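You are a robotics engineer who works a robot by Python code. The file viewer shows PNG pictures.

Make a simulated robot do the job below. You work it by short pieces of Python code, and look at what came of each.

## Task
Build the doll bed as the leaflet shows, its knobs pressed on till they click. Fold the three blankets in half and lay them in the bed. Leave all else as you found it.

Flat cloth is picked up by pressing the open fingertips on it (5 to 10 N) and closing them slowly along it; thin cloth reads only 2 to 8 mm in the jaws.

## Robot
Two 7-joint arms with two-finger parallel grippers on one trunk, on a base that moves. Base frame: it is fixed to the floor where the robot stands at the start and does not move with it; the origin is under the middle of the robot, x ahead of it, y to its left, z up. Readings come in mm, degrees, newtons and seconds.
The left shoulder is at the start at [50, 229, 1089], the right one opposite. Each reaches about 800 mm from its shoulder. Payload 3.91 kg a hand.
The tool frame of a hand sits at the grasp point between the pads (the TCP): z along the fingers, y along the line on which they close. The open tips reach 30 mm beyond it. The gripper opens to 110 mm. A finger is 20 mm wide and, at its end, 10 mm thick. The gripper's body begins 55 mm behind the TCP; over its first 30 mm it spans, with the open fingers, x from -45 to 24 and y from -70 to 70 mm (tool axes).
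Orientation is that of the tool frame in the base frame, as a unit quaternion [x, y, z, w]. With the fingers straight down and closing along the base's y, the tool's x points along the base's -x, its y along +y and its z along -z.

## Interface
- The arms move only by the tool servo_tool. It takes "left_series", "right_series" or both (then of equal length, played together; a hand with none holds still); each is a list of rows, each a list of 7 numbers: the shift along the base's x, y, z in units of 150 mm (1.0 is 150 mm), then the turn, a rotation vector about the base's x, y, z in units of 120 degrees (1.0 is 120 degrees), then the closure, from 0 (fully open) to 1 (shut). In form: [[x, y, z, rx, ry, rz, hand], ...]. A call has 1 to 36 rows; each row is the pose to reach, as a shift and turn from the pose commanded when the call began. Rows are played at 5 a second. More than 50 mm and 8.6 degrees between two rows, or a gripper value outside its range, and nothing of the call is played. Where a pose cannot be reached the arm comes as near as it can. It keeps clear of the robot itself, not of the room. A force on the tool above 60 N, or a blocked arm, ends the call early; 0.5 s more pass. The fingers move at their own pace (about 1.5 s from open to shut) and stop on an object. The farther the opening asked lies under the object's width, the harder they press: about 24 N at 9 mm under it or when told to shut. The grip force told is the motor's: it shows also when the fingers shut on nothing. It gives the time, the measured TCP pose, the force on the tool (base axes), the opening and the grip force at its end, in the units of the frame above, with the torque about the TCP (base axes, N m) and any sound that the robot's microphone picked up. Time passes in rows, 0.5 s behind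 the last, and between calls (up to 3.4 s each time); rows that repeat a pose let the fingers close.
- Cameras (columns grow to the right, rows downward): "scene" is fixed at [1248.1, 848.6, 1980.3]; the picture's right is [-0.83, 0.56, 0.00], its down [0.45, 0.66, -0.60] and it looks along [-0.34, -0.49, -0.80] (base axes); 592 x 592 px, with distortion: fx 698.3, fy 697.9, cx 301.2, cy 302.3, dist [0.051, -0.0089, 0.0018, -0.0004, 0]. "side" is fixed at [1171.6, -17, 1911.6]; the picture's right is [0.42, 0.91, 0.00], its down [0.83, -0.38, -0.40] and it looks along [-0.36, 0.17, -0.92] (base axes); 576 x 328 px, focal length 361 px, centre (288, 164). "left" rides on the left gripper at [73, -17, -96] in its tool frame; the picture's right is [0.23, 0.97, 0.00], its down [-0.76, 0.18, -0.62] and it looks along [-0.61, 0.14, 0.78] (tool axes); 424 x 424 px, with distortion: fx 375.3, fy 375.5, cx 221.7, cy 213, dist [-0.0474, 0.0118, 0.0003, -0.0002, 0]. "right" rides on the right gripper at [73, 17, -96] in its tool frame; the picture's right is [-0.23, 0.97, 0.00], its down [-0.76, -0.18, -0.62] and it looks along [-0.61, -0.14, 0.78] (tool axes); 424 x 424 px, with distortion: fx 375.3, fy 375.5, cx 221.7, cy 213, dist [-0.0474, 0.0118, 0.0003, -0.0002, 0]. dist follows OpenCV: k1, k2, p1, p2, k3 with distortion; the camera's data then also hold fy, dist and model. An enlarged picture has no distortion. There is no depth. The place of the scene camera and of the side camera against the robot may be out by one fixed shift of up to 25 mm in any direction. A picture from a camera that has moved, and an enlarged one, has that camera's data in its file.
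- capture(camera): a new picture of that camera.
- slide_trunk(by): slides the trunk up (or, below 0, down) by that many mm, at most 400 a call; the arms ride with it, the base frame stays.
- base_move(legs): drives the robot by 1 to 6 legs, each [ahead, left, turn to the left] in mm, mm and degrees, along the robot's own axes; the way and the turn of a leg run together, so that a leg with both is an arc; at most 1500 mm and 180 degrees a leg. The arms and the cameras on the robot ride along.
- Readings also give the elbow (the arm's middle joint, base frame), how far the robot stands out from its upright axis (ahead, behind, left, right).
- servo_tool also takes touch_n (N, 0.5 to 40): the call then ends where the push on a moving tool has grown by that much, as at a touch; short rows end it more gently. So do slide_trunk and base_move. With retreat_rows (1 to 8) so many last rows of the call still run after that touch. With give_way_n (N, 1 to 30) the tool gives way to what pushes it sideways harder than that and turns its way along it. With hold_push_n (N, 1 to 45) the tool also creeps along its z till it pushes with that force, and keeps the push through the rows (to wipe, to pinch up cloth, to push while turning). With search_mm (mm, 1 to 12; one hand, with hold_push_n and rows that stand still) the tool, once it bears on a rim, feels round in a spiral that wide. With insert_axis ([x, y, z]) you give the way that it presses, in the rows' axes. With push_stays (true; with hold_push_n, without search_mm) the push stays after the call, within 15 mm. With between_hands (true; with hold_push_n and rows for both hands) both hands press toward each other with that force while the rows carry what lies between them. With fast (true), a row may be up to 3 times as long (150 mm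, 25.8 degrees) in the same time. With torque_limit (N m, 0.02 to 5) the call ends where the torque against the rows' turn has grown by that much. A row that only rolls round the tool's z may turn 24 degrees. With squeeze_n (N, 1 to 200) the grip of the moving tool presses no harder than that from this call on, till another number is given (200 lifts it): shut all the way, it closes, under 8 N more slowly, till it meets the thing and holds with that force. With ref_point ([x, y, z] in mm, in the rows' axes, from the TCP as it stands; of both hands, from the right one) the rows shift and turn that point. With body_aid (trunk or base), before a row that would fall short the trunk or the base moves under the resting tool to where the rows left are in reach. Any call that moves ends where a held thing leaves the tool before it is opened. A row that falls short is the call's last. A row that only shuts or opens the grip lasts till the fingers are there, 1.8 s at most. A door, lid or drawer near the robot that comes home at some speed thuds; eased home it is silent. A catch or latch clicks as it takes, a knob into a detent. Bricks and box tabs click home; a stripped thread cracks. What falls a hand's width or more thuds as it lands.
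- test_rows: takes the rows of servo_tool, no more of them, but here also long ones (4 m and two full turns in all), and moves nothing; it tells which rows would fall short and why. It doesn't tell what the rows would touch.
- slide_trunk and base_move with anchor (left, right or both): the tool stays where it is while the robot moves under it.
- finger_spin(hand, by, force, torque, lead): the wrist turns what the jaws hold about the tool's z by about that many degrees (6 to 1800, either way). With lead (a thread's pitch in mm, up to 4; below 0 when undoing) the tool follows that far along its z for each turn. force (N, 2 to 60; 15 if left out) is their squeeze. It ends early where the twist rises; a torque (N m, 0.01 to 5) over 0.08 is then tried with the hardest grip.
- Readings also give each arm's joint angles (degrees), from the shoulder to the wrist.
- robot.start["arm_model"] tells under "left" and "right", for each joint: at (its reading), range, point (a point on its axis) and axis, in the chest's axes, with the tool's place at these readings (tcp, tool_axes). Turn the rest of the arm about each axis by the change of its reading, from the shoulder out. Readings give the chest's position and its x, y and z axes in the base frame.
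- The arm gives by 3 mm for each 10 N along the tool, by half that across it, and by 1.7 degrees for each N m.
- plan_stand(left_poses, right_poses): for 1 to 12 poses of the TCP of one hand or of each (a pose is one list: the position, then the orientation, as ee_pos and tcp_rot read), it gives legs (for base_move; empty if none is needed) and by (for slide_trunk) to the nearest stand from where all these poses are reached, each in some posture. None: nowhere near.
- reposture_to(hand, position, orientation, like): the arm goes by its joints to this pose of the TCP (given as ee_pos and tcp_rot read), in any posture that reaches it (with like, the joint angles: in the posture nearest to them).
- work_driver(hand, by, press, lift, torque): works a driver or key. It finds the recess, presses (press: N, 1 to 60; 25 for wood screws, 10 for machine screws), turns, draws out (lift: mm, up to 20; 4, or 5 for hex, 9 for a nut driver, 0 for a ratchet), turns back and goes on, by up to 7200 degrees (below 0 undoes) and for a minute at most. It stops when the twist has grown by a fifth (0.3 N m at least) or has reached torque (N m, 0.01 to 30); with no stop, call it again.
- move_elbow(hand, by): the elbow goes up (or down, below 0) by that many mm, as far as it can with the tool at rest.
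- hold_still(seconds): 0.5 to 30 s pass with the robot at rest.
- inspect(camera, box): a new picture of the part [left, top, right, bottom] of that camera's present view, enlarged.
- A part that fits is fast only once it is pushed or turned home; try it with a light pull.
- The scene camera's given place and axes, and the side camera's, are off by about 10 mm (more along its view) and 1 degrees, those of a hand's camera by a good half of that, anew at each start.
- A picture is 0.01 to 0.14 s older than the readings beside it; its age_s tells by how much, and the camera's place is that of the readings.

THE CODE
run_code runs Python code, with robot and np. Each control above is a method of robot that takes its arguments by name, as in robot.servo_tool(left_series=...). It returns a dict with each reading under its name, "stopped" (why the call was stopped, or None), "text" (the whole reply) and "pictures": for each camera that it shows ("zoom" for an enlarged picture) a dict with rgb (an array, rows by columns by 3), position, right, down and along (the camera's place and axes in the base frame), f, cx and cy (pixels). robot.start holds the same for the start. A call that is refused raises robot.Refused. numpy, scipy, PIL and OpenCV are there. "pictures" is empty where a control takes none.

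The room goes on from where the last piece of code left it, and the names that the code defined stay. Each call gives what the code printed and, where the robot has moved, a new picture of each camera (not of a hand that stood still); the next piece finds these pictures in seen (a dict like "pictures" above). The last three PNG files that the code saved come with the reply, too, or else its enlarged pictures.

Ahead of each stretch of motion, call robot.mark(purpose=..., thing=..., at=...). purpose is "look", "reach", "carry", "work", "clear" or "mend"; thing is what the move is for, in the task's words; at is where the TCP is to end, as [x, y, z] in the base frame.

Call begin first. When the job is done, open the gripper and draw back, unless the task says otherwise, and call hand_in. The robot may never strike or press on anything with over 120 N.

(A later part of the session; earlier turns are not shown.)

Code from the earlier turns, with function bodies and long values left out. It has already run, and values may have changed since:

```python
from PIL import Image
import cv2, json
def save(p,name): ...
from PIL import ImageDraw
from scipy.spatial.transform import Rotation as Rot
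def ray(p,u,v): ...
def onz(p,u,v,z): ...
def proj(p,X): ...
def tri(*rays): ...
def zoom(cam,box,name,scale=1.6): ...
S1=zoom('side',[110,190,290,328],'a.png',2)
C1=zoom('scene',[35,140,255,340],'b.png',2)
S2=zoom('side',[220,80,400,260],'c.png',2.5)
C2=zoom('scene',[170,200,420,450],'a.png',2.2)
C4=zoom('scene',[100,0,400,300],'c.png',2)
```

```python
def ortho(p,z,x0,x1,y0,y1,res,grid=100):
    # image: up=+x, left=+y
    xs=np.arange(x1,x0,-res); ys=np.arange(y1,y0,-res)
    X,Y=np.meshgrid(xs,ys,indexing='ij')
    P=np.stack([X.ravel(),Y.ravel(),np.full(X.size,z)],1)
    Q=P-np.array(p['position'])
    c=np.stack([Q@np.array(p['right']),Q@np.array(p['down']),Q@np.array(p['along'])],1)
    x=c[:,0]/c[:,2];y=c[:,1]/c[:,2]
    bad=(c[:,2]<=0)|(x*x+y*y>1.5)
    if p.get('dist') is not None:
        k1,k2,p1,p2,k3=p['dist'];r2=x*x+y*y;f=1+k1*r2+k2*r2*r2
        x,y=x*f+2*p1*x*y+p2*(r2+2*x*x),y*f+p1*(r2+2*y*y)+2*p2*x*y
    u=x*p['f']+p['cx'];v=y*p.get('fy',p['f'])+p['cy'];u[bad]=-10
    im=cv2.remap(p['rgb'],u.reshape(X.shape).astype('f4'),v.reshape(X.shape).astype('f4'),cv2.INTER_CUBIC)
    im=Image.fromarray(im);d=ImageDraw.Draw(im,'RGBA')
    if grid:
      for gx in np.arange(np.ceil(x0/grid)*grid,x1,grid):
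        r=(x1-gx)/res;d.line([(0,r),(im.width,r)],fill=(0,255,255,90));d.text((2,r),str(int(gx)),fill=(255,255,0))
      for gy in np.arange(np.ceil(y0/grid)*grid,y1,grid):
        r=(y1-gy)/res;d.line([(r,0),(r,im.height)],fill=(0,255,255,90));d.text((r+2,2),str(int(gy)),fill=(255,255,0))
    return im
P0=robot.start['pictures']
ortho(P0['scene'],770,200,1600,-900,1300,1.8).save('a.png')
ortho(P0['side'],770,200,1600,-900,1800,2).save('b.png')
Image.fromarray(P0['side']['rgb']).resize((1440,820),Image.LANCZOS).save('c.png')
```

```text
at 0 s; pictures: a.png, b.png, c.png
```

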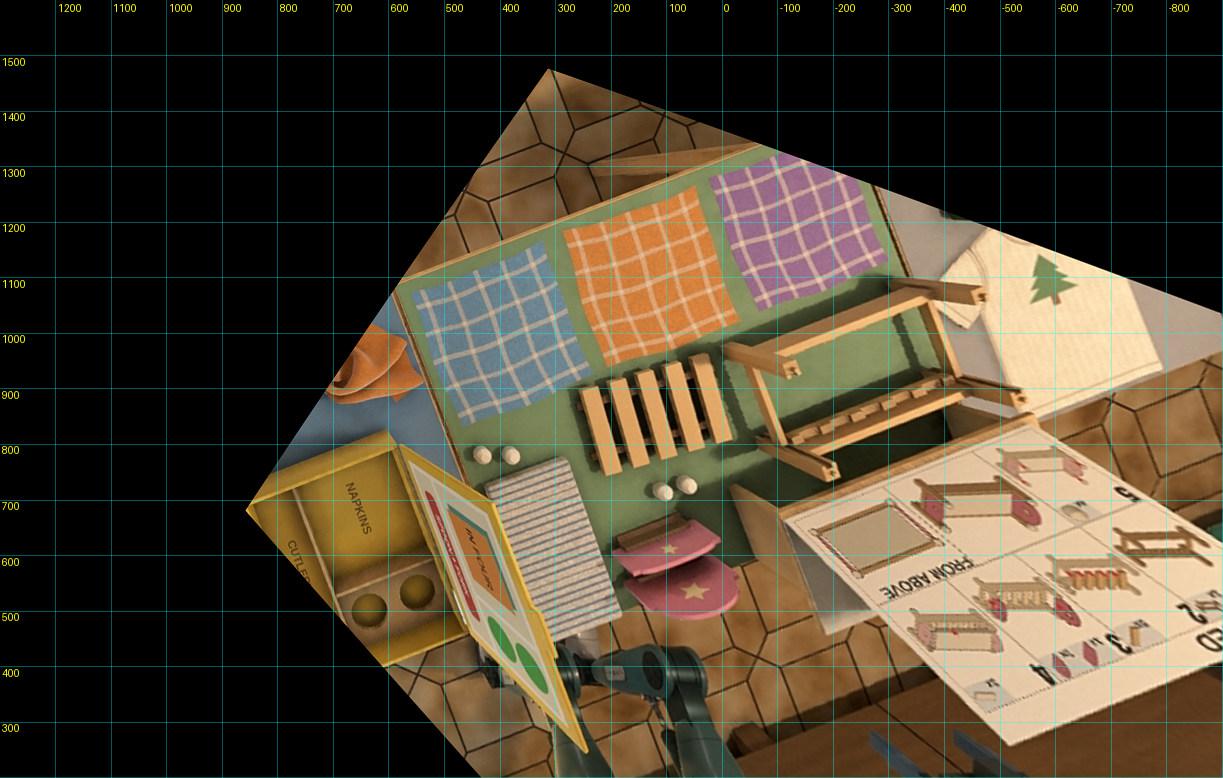

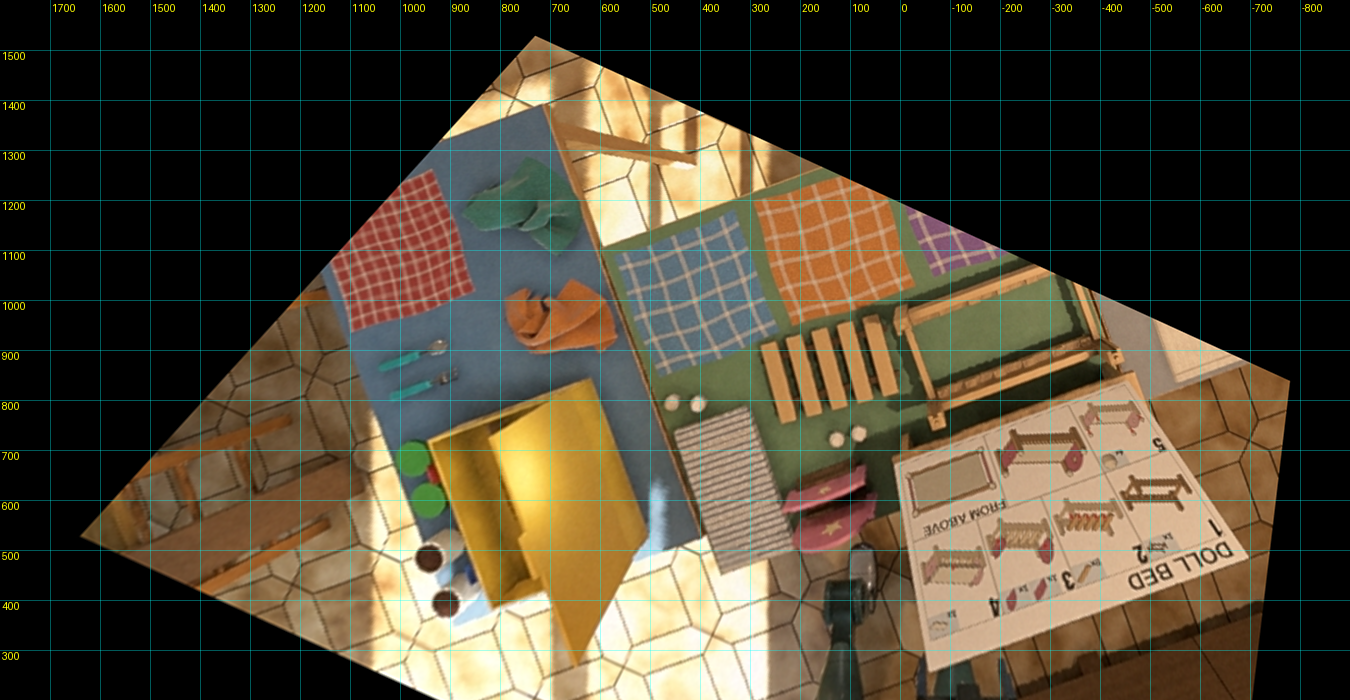

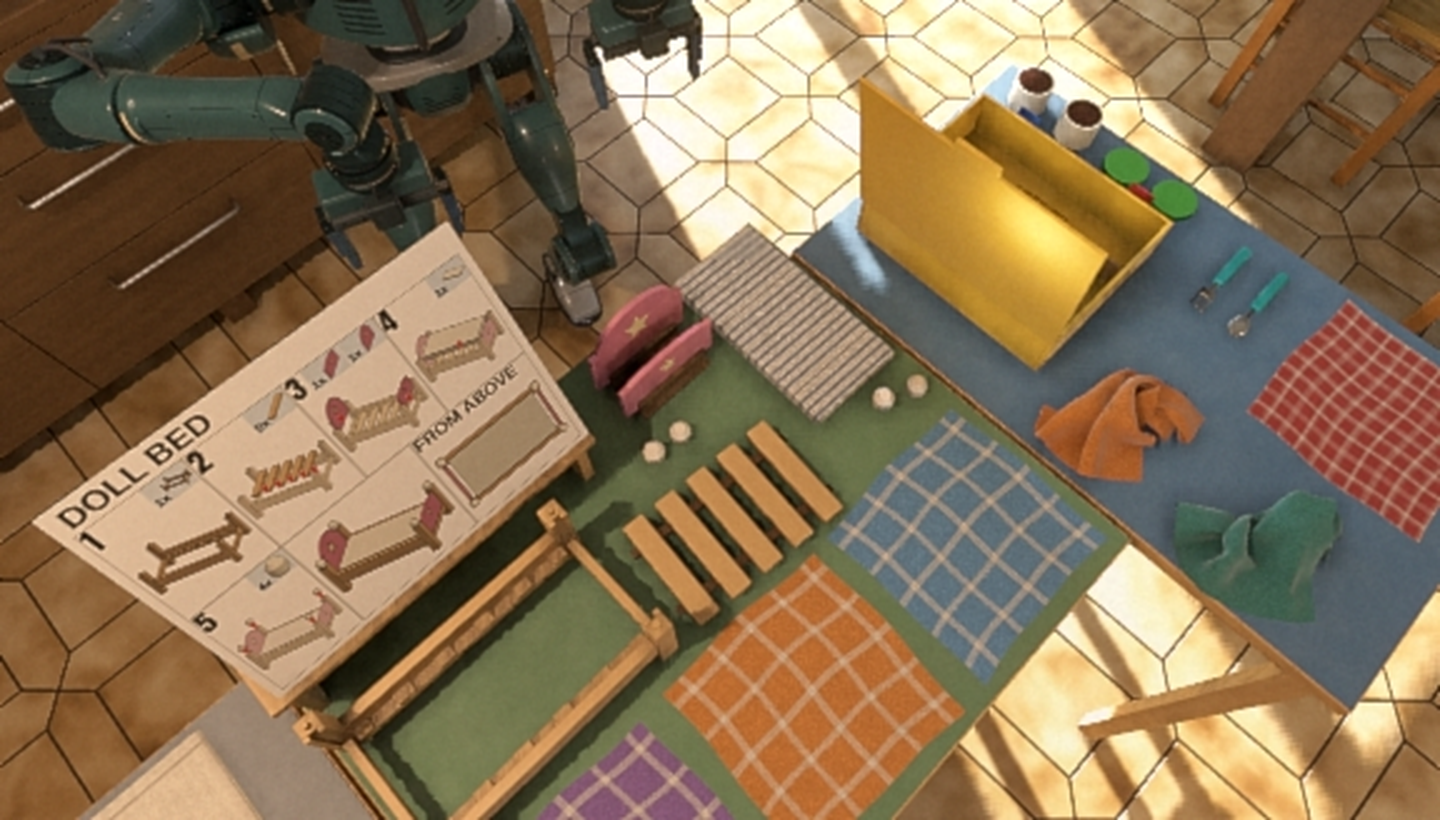

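```python
ortho(P0['scene'],0,-1200,2000,-2600,1200,3,200).save('a.png')
ortho(P0['side'],0,-1200,2000,-1500,3000,3.3,200).save('b.png')
Image.fromarray(P0['scene']['rgb']).resize((1184,1184),Image.LANCZOS).save('c.png')
```

```text
at 0 s; pictures: a.png, b.png, c.png
```

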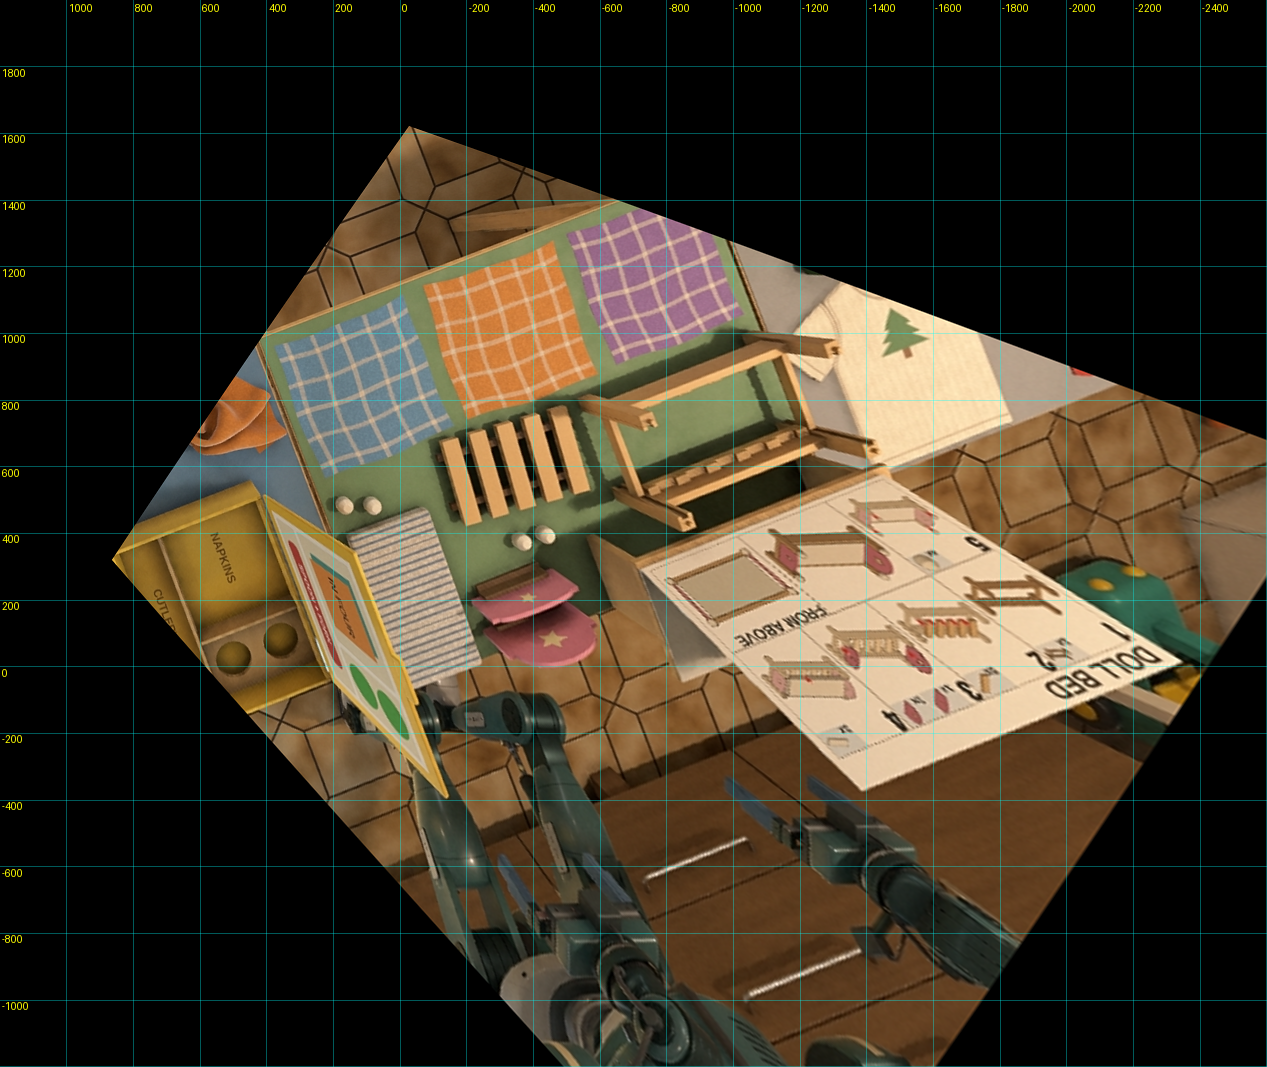

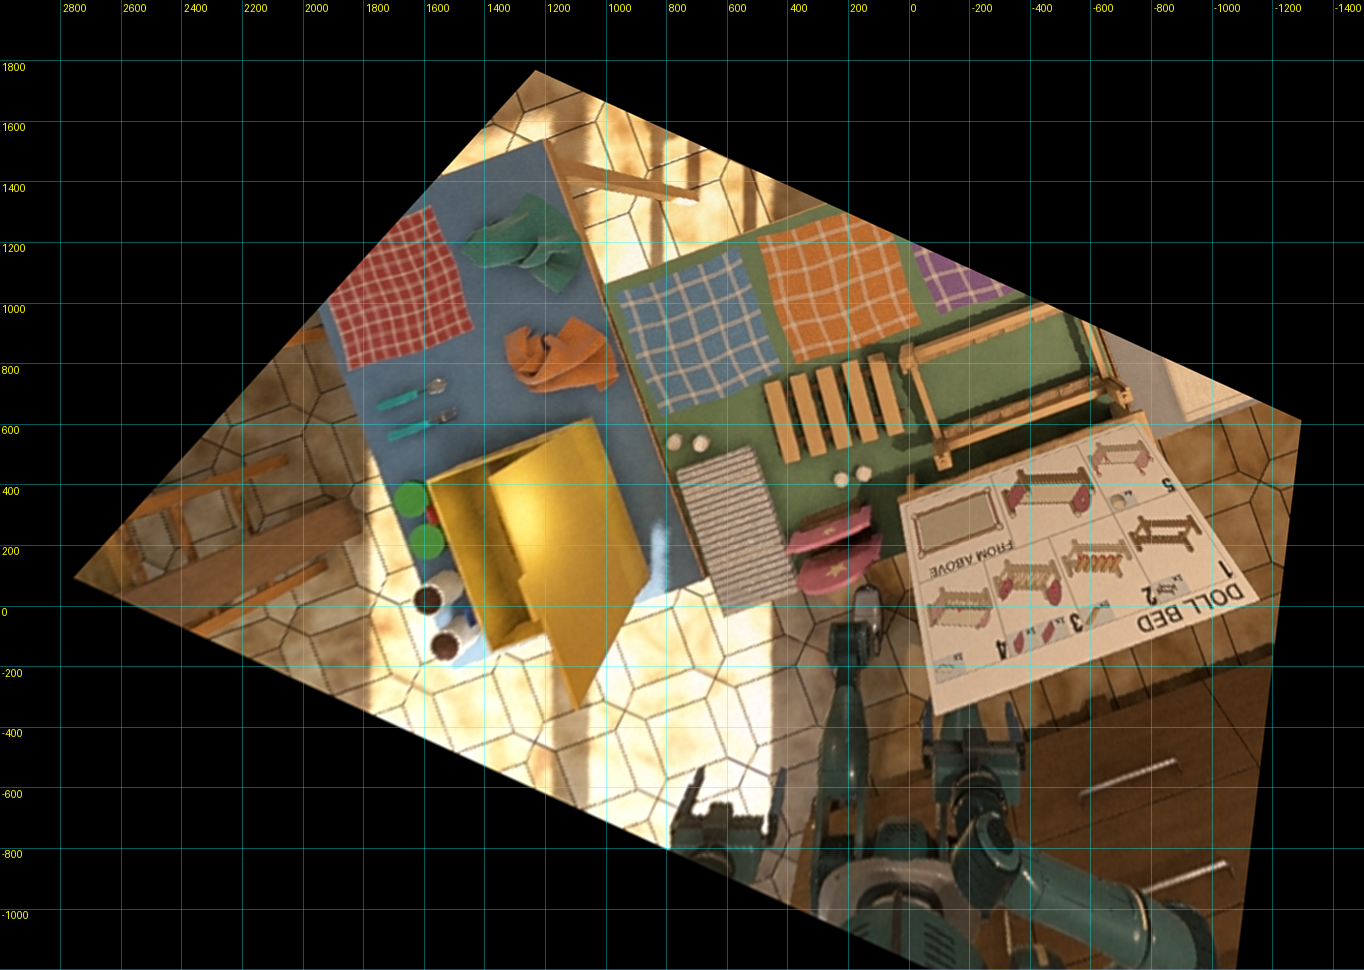

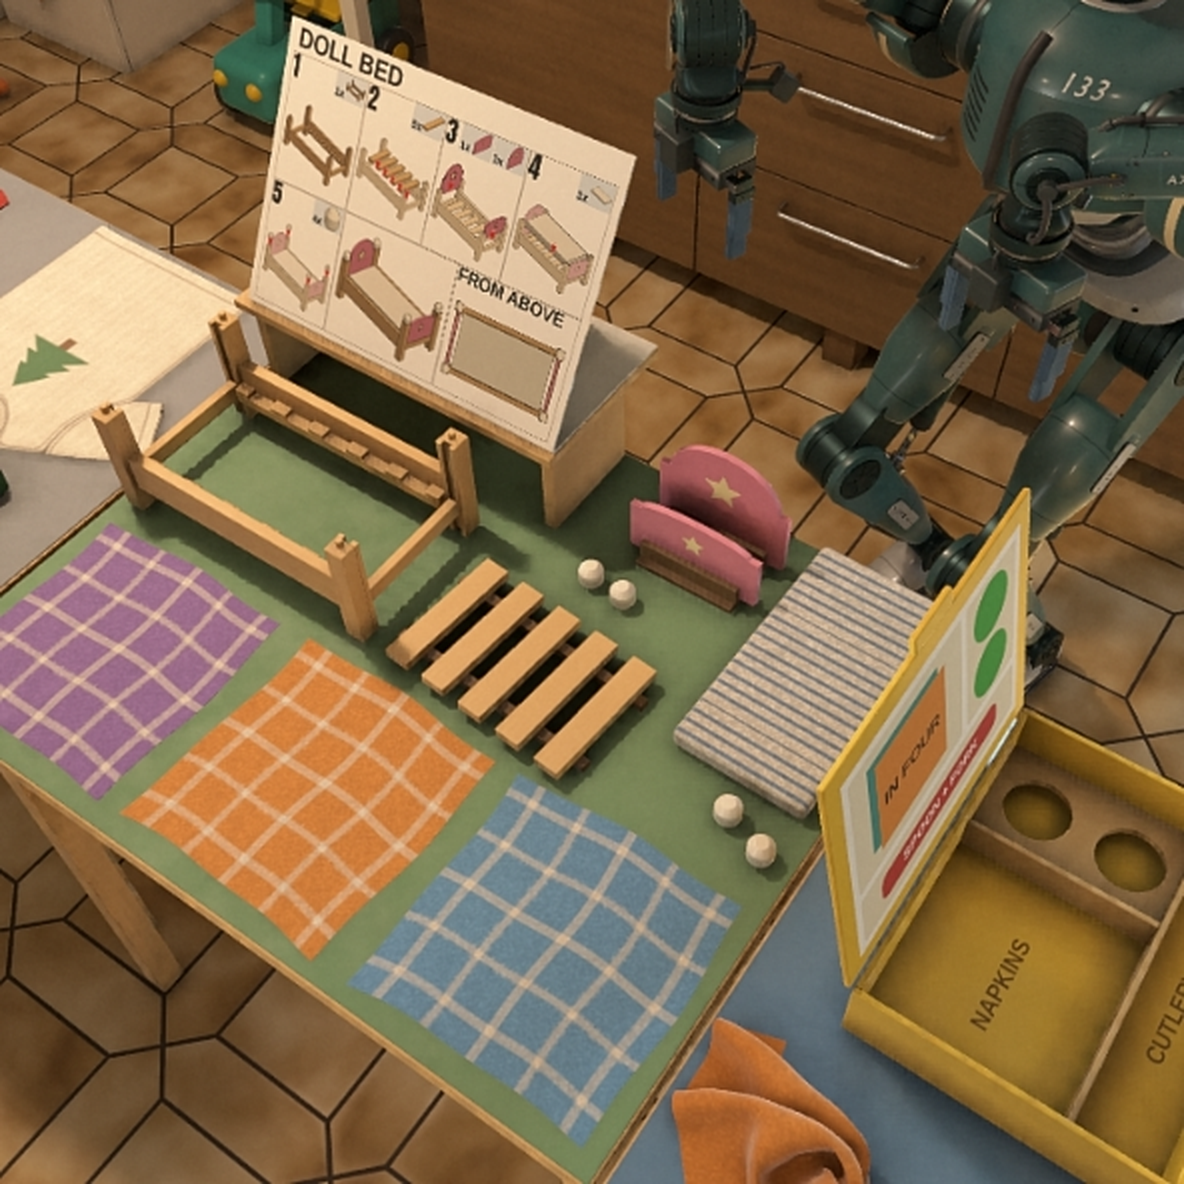

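```python
TH=np.radians(20.0)
def uv(P):
    P=np.array(P,float);c,s=np.cos(TH),np.sin(TH)
    return np.array([c*P[0]+s*P[1],-s*P[0]+c*P[1],P[2]])
def xy(U):
    c,s=np.cos(TH),np.sin(TH)
    return np.array([c*U[0]-s*U[1],s*U[0]+c*U[1],U[2]])
def Rdown(yaw):
    return Rot.from_euler('z',yaw,degrees=True)*Rot.from_quat([0,1,0,0])
pairs={'k1':((653,431),(499,455)),'k2':((735,485),(547,420)),'k3':((1012,1046),(918,359)),'k4':((1097,1148),(979,336)),
'starF':((918,380),(525,300)),'starH':((997,240),(467,230)),'blue c':((463,976),(817,617)),'or c':((403,942),(792,645)),
's5a':((765,669),(668,426)),'s5b':((823,708),(699,402)),'s5c':((565,977),(843,557)),'s5d':((504,932),(811,585)),
's1a':((384,413),(443,600)),'s1b':((436,449),(474,574)),'stand foot':((560,335),(379,510)),'leaf':((555,137),(383,424))}
for n,(a,b) in pairs.items():
    X,e=tri(ray(C2,*a),ray(S2,*b));print(n,X,e,'uv',uv(X))
X,e=tri(ray(C4,860,307),ray(S2,124,40));print('leaflet top L',X,e,uv(X))
X,e=tri(ray(C4,187,36),ray(P0['side'],33/2.5,522/2.5));print('leaflet top R',X,e,uv(X))
X,e=tri(ray(P0['scene'],1029/2,489/2),ray(P0['side'],861/2.5,79/2.5));print('lid',X,e,uv(X))
X,e=tri(ray(P0['scene'],820/2,790/2),ray(P0['side'],1105/2.5,252/2.5));print('lid',X,e,uv(X))
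for n,U in {'board':(620,-100,900),'mattress':(600,70,790),'slat':(855,-160,800),'postA':(736,-673,940),'postB':(917,-673,940),'bedmid':(826,-505,850),'purple':(1085,-530,790),'orange':(1085,-250,790),'blue':(1085,40,790)}.items():
    for h in ('left','right'):
        r=robot.plan_stand(**{h+'_poses':[list(xy(U))+list(Rdown(20).as_quat())]})
        print(n,h,r['text'][:300])
```

```text
k1 [742.4  81.5 807.5] [4.1, 4.1] uv [ 725.5 -177.3  807.5]
k2 [731.5 123.9 808.3] [4.6, 4.6] uv [ 729.8 -133.8  808.3]
k3 [799.2 391.7 812.2] [7.4, 7.4] uv [885.   94.7 812.2]
k4 [800.9 441.5 813.5] [8.5, 8.5] uv [903.6 141.  813.5]
starF [653.6 142.5 842. ] [2.8, 2.8] uv [663.  -89.6 842. ]
starH [600.4 122.  873.6] [2.3, 2.3] uv [605.9 -90.7 873.6]
blue c [937.9 240.4 783.6] [5.7, 5.7] uv [963.6 -94.9 783.6]
or c [948.7 215.2 783.6] [5.6, 5.6] uv [ 965.  -122.3  783.6]
s5a [771.6 202.4 805. ] [4.2, 4.2] uv [794.3 -73.7 805. ]
s5b [764.3 230.8 806.5] [4.3, 4.3] uv [797.2 -44.5 806.5]
s5c [911.7 272.3 803.8] [5.0, 5.0] uv [949.9 -56.  803.8]
s5d [919.9 242.8 802.5] [5.3, 5.3] uv [947.5 -86.5 802.5]
s1a [823.8   4.4 798.1] [3.1, 3.1] uv [ 775.6 -277.6  798.1]
s1b [815.1  31.4 796.5] [2.8, 2.8] uv [ 776.7 -249.3  796.5]
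stand foot [728.7 -12.  765.7] [4.9, 4.9] uv [ 680.6 -260.5  765.7]
leaf [737.4  10.9 919.9] [1.1, 1.1] uv [ 696.7 -242.   919.9]
leaflet top L [ 599.5  -41.5 1191. ] [2.5, 2.5] [ 549.2 -244.  1191. ]
leaflet top R [ 739.4 -451.8 1175.5] [7.1, 7.1] [ 540.3 -677.4 1175.5]
lid [ 560.   433.8 1142.3] [4.6, 4.6] [ 674.6  216.1 1142.3]
lid [ 866.5  548.9 1142.6] [2.1, 2.1] [1002.   219.5 1142.6]
board left legs: [[75.0, -75.0, 0.0]]
by: 0.0
board right legs: [[150.0, 150.0, 0.0]]
by: 0.0
mattress left legs: [[75.0, 0.0, 0.0]]
by: 0.0
mattress right legs: [[150.0, 150.0, 0.0]]
by: -100.0
slat left legs: [[375.0, 0.0, 0.0]]
by: 0.0
slat right legs: [[375.0, 0.0, 0.0], [0.0, 0.0, 30.0]]
by: 0.0
postA left legs: [[450.0, -450.0, 0.0]]
by: 0.0
postA right legs: [[375.0, 0.0, 0.0], [0.0, 0.0, 15.0]]
by: 0.0
postB left legs: [[450.0, -450.0, 0.0], [0.0, 0.0, -30.0]]
by: 0.0
postB right legs: [[450.0, -225.0, 0.0], [0.0, 0.0, 30.0]]
by: 100.0
bedmid left legs: [[450.0, -300.0, 0.0]]
by: 0.0
bedmid right legs: [[375.0, 0.0, 0.0], [0.0, 0.0, 15.0]]
by: 0.0
purple left legs: [[450.0, -300.0, 0.0], [0.0, 0.0, -60.0]]
by: -100.0
purple right legs: [[450.0, -225.0, 0.0], [0.0, 0.0, 90.0]]
by: -300.0
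orange left legs: [[375.0, 0.0, 0.0], [0.0, 0.0, -60.0]]
by: 0.0
orange right legs: [[375.0, 0.0, 0.0], [0.0, 0.0, 90.0]]
by: -200.0
blue left legs: [[375.0, 0.0, 0.0], [0.0, 0.0, -30.0]]
by: -200.0
blue right legs: [[375.0, 0.0, 0.0], [0.0, 0.0, 90.0]]
by: -200.0
at 0 s; pictures: scene, side
```

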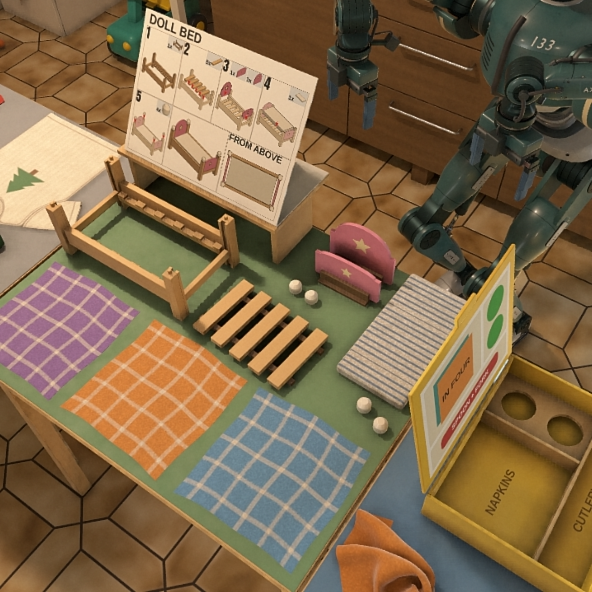

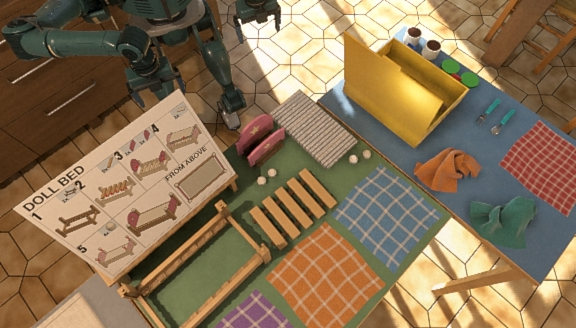

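```python
L1=zoom('left',[130,120,330,320],'a.png',2.5)
M1=zoom('scene',[330,325,430,425],'b.png',1.8)
M2=zoom('side',[265,80,365,175],'c.png',2.4)
```

```text
at 0 s; pictures: a.png, b.png, c.png
```

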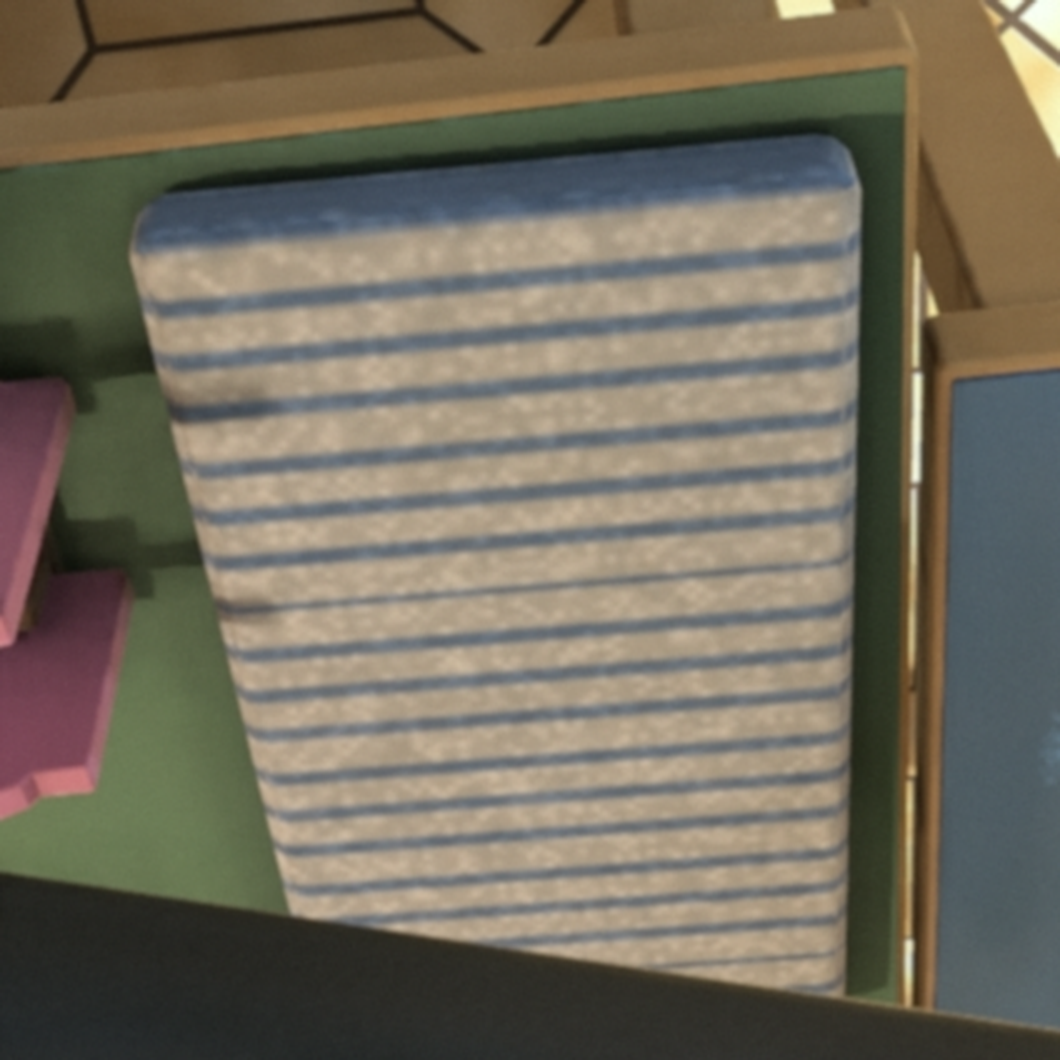

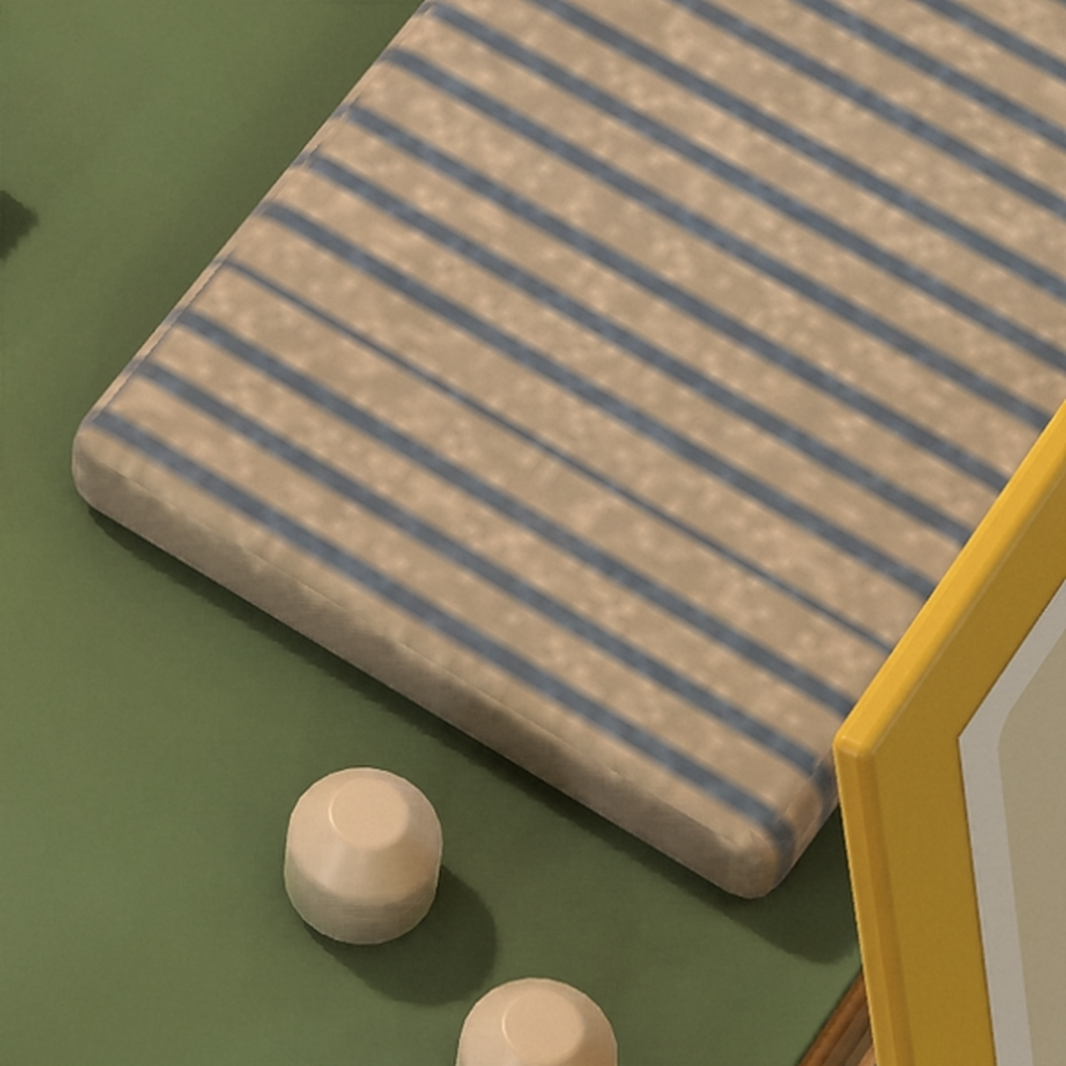

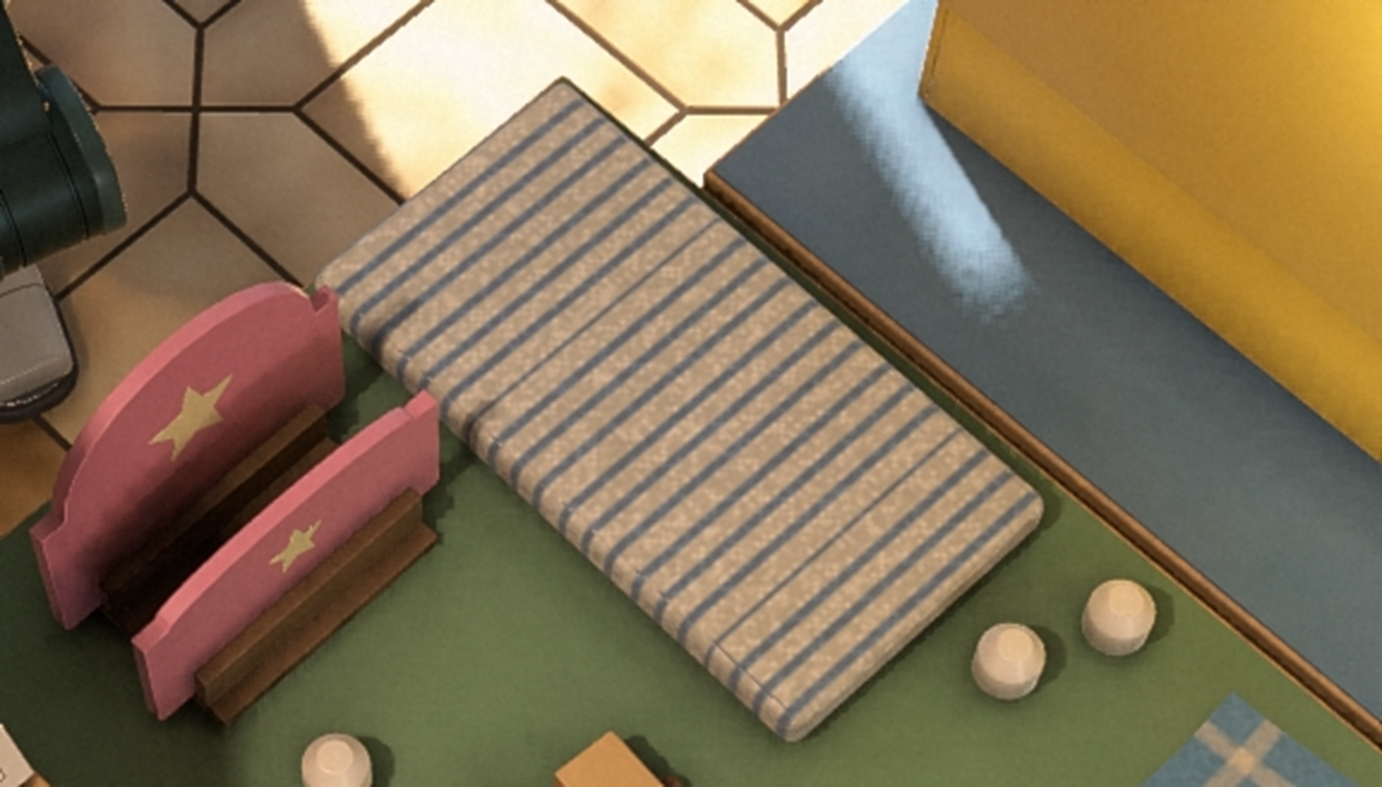

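```python
ST=dict(robot.start)
def upd(r,show=True):
    for k,v in r.items():
        if k not in('pictures',): ST[k]=v
    if show: print(r['text'])
    return r
def leg_to(p0,p1):
    # poses [x,y,heading deg] -> one arc leg
    th=(p1[2]-p0[2]+180)%360-180
    d=np.array(p1[:2])-np.array(p0[:2]); a=np.radians(p0[2]+th/2)
    s=np.sinc(np.radians(th)/2/np.pi)
    return [float((np.cos(a)*d[0]+np.sin(a)*d[1])/s),float((-np.sin(a)*d[0]+np.cos(a)*d[1])/s),float(th)]
def uvpose(u,v,h): 
    p=xy((u,v,0));return [p[0],p[1],h+20]
p0=ST['robot x, y, heading'];p1=uvpose(40,1100,0)
lg=leg_to(p0,p1);print(lg,p1)
robot.mark(purpose='reach',thing='the doll bed (walking round to the front of its table)',at=[p1[0]+490,p1[1]+65,1060])
r=upd(robot.base_move(legs=[lg]))
```

```text
[-150.46084439194044, 1098.4505095067043, 19.900000000000006] [np.float64(-338.63445282679925), np.float64(1047.3426885975261), 20]
clock: 10.1
left_ee_pos: [-63.2, 1421.2, 1066.8]
left_tcp_rot: [-0.178, 0.984, -0.002, -0.004]
left_ft_force: [0.0, 0.0, 0.1]
left_wrist_torque: [0.0, 0.0, 0.0]
left_width: 109.9
left_grasp_force: 0.0
left_joint angles: [-28.3, 134.3, 44.8, 111.3, 128.5, -83.2, 46.5]
left_elbow: [-336.9, 1538.9, 1281.0]
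right_ee_pos: [146.3, 1134.2, 1059.5]
right_tcp_rot: [-0.173, 0.985, 0.0, 0.004]
right_ft_force: [-0.1, 0.1, 0.2]
right_wrist_torque: [-0.01, -0.02, 0.0]
right_width: 109.9
right_grasp_force: 0.0
right_joint angles: [113.9, 26.7, -95.0, 85.1, -69.7, 97.5, -120.8]
right_elbow: [70.9, 846.2, 1203.0]
trunk travel left (down, up): [-309.0, 194.0]
robot x, y, heading: [-343.9, 1066.3, 20.3]
stands out: [530.0, 300.0, 510.0, 410.0]
chest position: [-343.7, 1066.8, 1088.6]
chest axes: [[0.9379, 0.347, 0.0003], [-0.347, 0.9379, 0.0], [-0.0003, -0.0001, 1.0]]
at 10 s; pictures: scene, right, left, side
```

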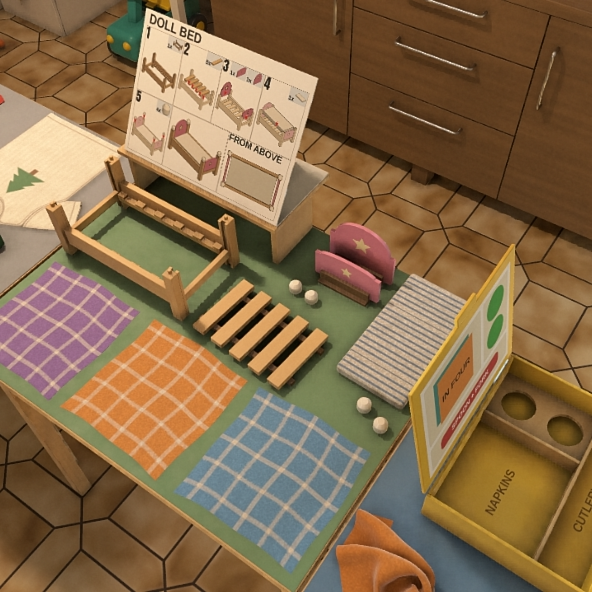

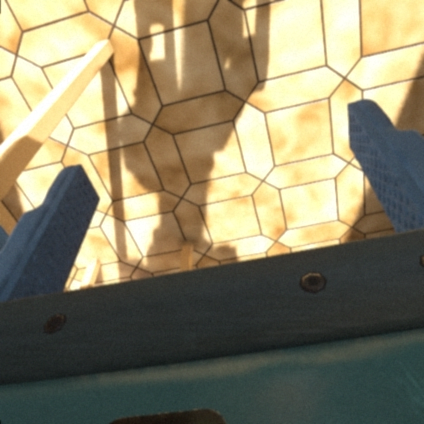

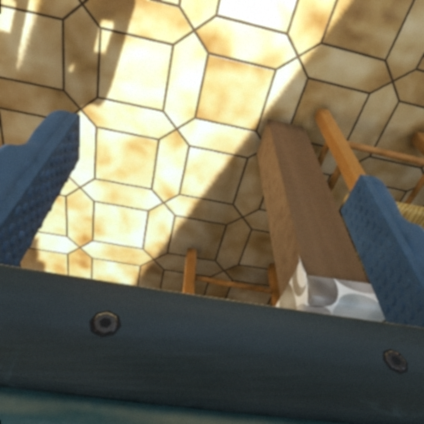

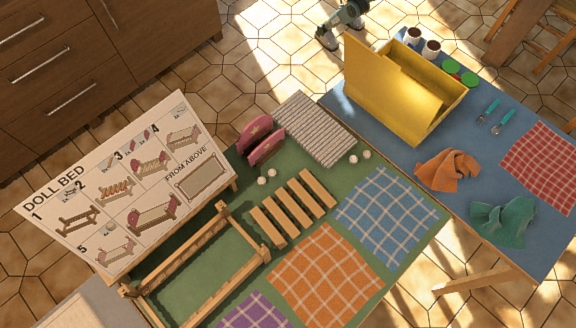

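```python
from scipy.spatial.transform import Slerp
from scipy.interpolate import CubicSpline, PchipInterpolator
from scipy.optimize import least_squares
PL=seen['left'];PR=seen['right']
for n,p,a in [('chair foot',PL,(192,251)),('chair foot2',PL,(272,266)),('leg',PL,(268,124)),('blue leg',PR,(108,43)),('blue leg2',PR,(95,262))]:
    print(n,uv(onz(p,*a,0)))
print('cloth corner',uv(onz(PL,300,260,600)),uv(onz(PL,278,305,750)))
for a in [(1310,297),(1010,70),(1345,712),(1440,560),(795,255)]: print(uv(onz(P0['side'],a[0]/2.5,a[1]/2.5,780)))
AM=robot.start['arm_model']
def fk(h,q):
    m=AM[h];R=np.eye(3);t=np.zeros(3);pts=[]
    for i in range(7):
        p=np.array(m['point'][i]);pts.append(R@p+t)
        Ri=Rot.from_rotvec(np.array(m['axis'][i])*np.radians(q[i]-m['at'][i])).as_matrix()
        t=R@(p-Ri@p)+t;R=R@Ri
    return R@np.array(m['tcp'])+t, R@np.array(m['tool_axes']).T, pts
def pose(h): return np.array(ST[h+'_ee_pos'],float), Rot.from_quat(ST[h+'_tcp_rot'])
GR={'left':0.0,'right':0.0}
def path(h,wps,v=42,w=7.5,blend=40,ease=True,n=None,start=None):
    """wps: list of (pos, Rot or None, grip or None). Rounded corners, eased ends. returns list of (p,R,g)"""
    p0,R0=start if start is not None else pose(h);g0=GR[h]
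    P=[p0];Rs=[R0];G=[g0]
    for wp in wps:
        P.append(np.array(wp[0],float) if wp[0] is not None else P[-1]);Rs.append(wp[1] if len(wp)>1 and wp[1] is not None else Rs[-1]);G.append(wp[2] if len(wp)>2 and wp[2] is not None else G[-1])
    P=np.array(P)
    T=[0]
    for i in range(1,len(P)):
        T.append(T[-1]+max(np.linalg.norm(P[i]-P[i-1])/v,np.degrees((Rs[i]*Rs[i-1].inv()).magnitude())/w,1e-3))
    T=np.array(T);sl=Slerp(T,Rot.concatenate(Rs))
    def pos(t):
        for i in range(1,len(P)-1):
            L0=np.linalg.norm(P[i]-P[i-1]);L1=np.linalg.norm(P[i+1]-P[i])
            if L0<1 or L1<1: continue
            b=blend[i-1] if hasattr(blend,'__len__') else blend
            f0=min(b/L0,.5);f1=min(b/L1,.5)
            ta=T[i]-f0*(T[i]-T[i-1]);tb=T[i]+f1*(T[i+1]-T[i])
            if ta<t<tb:
                s=.5*(t-ta)/(T[i]-ta) if t<T[i] else .5+.5*(t-T[i])/(tb-T[i])
                A=P[i]+(P[i-1]-P[i])*f0;B=P[i]+(P[i+1]-P[i])*f1
                return (1-s)**2*A+2*s*(1-s)*P[i]+s*s*B
        return np.array([np.interp(t,T,P[:,k]) for k in range(3)])
    N=n or int(np.ceil(T[-1]+(1.6 if ease else 0)))
    wts=np.ones(N)
    if ease and N>=3: wts[0]=.55;wts[-1]=.3;wts[-2]=.7 if N>3 else 1
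    ts=np.minimum(np.cumsum(wts)/wts.sum()*T[-1],T[-1])
    return [(pos(t),sl(t),float(np.interp(t,T,G))) for t in ts]
def torows(h,pts,start=None):
    p0,R0=start if start is not None else pose(h)
    return [[float(x) for x in list((p-p0)/150)+list(np.degrees((R*R0.inv()).as_rotvec())/120)+[min(1,max(0,g))]] for p,R,g in pts]
def brief(r):
    s='t=%.1f stopped=%s'%(r.get('clock',0),r.get('stopped'))
    for h in('left','right'):
        if h+'_ee_pos' in r:
            R=Rot.from_euler('z',-20,degrees=True)*Rot.from_quat(r[h+'_tcp_rot'])
            s+='\n %s uv%s zax%s yax%s F%s T%s w%.1f gf%.1f q%s elb%s'%(h,uv(r[h+'_ee_pos']),np.round(R.apply([0,0,1]),3).tolist(),np.round(R.apply([0,1,0]),3).tolist(),uv(r[h+'_ft_force']),r[h+'_wrist_torque'],r[h+'_width'],r[h+'_grasp_force'],np.round(r[h+'_joint angles']).astype(int),uv(r[h+'_elbow']))
    b=r.get('robot x, y, heading')
    if b is not None: s+='\n base uv%s hd %.1f chest z %.0f'%(uv([b[0],b[1],0])[:2],b[2]-20,r['chest position'][2])
    known=('clock','left_','right_','trunk travel','robot x','stands out','chest ')
    ex=[l for l in r['text'].split('\n') if not l.startswith(known)]
    if ex: s+='\n '+' | '.join(ex)
    print(s)
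def go(left=None,right=None,test=False,quiet=False,**kw):
    ser={}
    for h,pts in(('left',left),('right',right)):
        if pts is not None: ser[h]=list(pts)
    N=max(len(x) for x in ser.values())
    for h in ser: ser[h]+= [ser[h][-1]]*(N-len(ser[h]))
    args={h+'_series':torows(h,ser[h]) for h in ser}
    if test:
        r=robot.test_rows(**args);print(N,r['text']);return r
    r=robot.servo_tool(**args,**kw);upd(r,False)
    for h in ser: GR[h]=ser[h][-1][2]
    if not quiet: brief(r)
    return r
def body(h,p,pitch=0,yaw=0):
    b=ST['robot x, y, heading'];Rb=Rot.from_euler('z',b[2],degrees=True)
    return Rb.apply(p)+[b[0],b[1],0], Rb*Rot.from_euler('z',yaw,degrees=True)*Rot.from_euler('y',-pitch,degrees=True)*Rot.from_quat([0,1,0,0])
print(fk('left',ST['left_joint angles'])[0])
pl=path('left',[body('left',(430,170,1130),40,-10)]);pr=path('right',[body('right',(470,-130,1130),38,-5)])
go(left=pl,right=pr,test=True)
```

```text
chair foot [1467.  1481.2    0. ]
chair foot2 [1473.7 1842.4    0. ]
leg [ 836.1 1616.8    0. ]
blue leg [662.5 640.5   0. ]
blue leg2 [1506.9  203.8    0. ]
cloth corner [ 865.6 1635.5  600. ] [ 841.9 1559.7  750. ]
[1214.9  665.4  780. ]
[642.5 697.  780. ]
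[1546.7  186.4  780. ]
[1536.2  439.   780. ]
[641.7 186.  780. ]
[386.1 234.9 -21.9]
8 every row is in reach
at 10 s; pictures: scene, side
```

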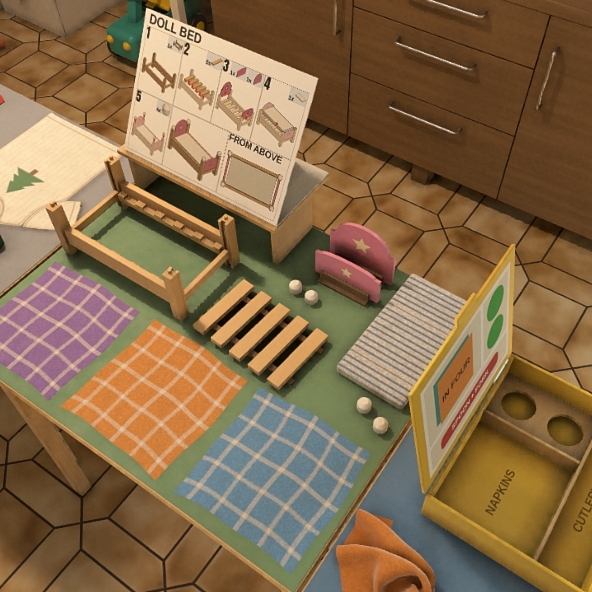

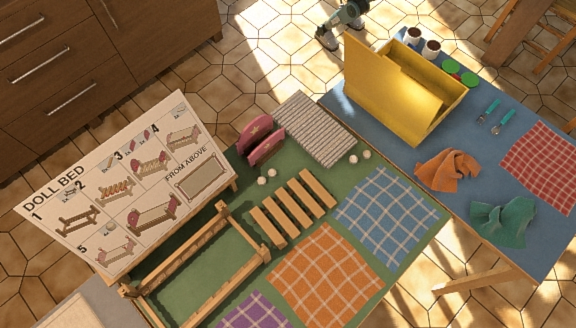

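```python
pl=path('left',[body('left',(450,150,1140),45,-5)]);pr=path('right',[body('right',(480,-130,1120),35,-8)],n=len(pl))
robot.mark(purpose='look',thing='the way round to the doll bed',at=list(pl[-1][0]))
r=go(left=pl,right=pr);print(r['stands out'])
def up(p,name,s=2,rot=False):
    im=Image.fromarray(p['rgb']).resize((int(p['rgb'].shape[1]*s),int(p['rgb'].shape[0]*s)),Image.LANCZOS)
    if rot: im=im.rotate(180)
    im.save(name)
up(r['pictures']['left'],'a.png',2,True);up(r['pictures']['right'],'b.png',2,True)
```

```text
t=12.1 stopped=None
 left uv[ 491.  1272.2 1140.1] zax[0.703, -0.057, -0.709] yax[0.082, 0.997, 0.0] F[-0.1  0.1 -0.4] T[0.05, -0.12, 0.05] w109.9 gf0.1 q[-25 139  56 122  93 -61  72] elb[ 205.4 1540.7 1305. ]
 right uv[ 522.3  992.1 1120.1] zax[0.567, -0.078, -0.82] yax[0.133, 0.991, -0.003] F[-0.2  0.1 -0.3] T[0.0, -0.07, 0.03] w109.9 gf0.0 q[ 125   36  -96  108  -93   89 -101] elb[ 310.8  727.6 1237.9]
 base uv[  41.6 1119.7] hd 0.3 chest z 1088
 left joints allow a turn about the tool's z of: [240.0, -100.0] | right joints allow a turn about the tool's z of: [270.0, -70.0]
[510.0, 300.0, 490.0, 450.0]
Traceback (most recent call last):
  File "code12", line 9, in <module>
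    up(r['pictures']['left'],'a.png',2,True);up(r['pictures']['right'],'b.png',2,True)
       ~~~~~~~~~~~~~^^^^^^^^
KeyError: 'left'
at 12 s; pictures: scene, right, left, side
```

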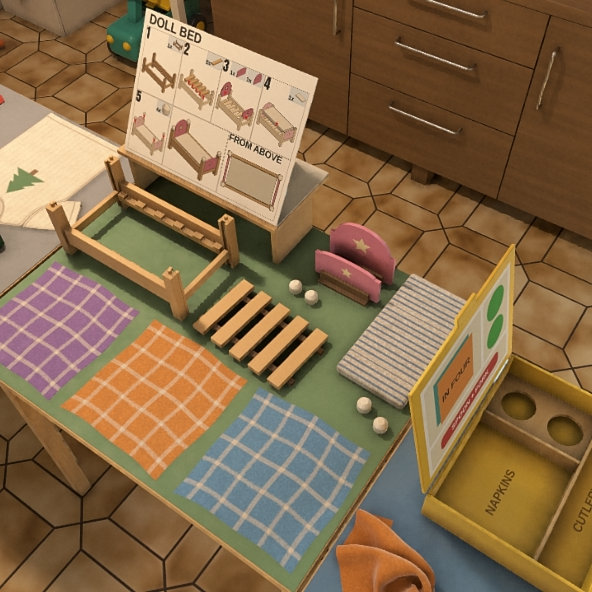

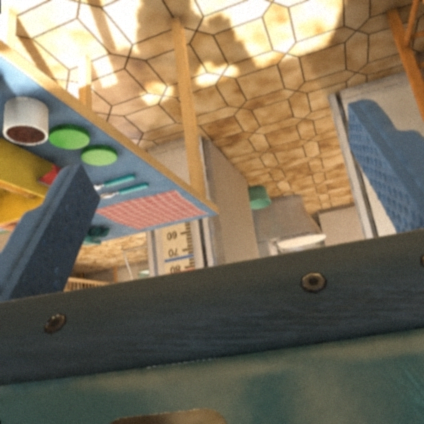

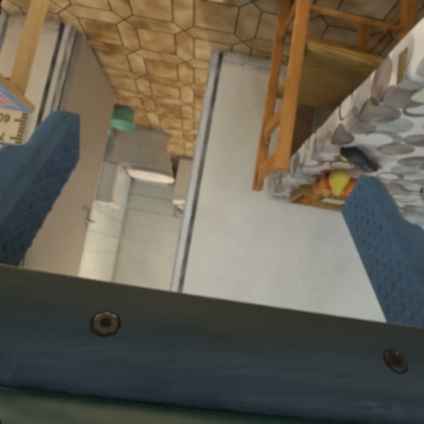

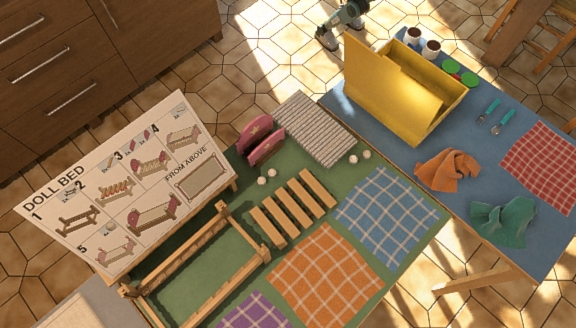

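```python
PL=seen['left'];PR=seen['right']
def orthouv(p,z,u0,u1,v0,v1,res,grid=100,name=None):
    q=dict(p);Rz=Rot.from_euler('z',-20,degrees=True)
    for k in('position','right','down','along'): q[k]=Rz.apply(np.array(p[k],float))
    im=ortho(q,z,u0,u1,v0,v1,res,grid)
    if name: im.save(name)
    return im
orthouv(PR,0,800,3600,-1400,2200,3,200,'a.png')
Z=zoom('right',[0,60,424,320],'b.png',2.6)
orthouv(PL,0,800,3600,-400,2600,3,200,'c.png')
print('door L',uv(onz(PL,217,50,0)),'door R',uv(onz(PL,72,25,0)),uv(onz(PR,202,135,0)),uv(onz(PR,330,92,0)))
print('blue leg',uv(onz(PR,177,18,0)),'blue corner',uv(onz(PR,218,212,780)))
print('chair top',uv(onz(PL,258,190,900)))
```

```text
door L [2334.8 1208.5    0. ] door R [2358.   385.8    0. ] [2388.2  386.6    0. ] [2315.3 1174.9    0. ]
blue leg [1487.9  634.5    0. ] blue corner [1570.2  673.1  780. ]
chair top [1603.4 1448.1  900. ]
at 12 s; pictures: a.png, b.png, c.png
```

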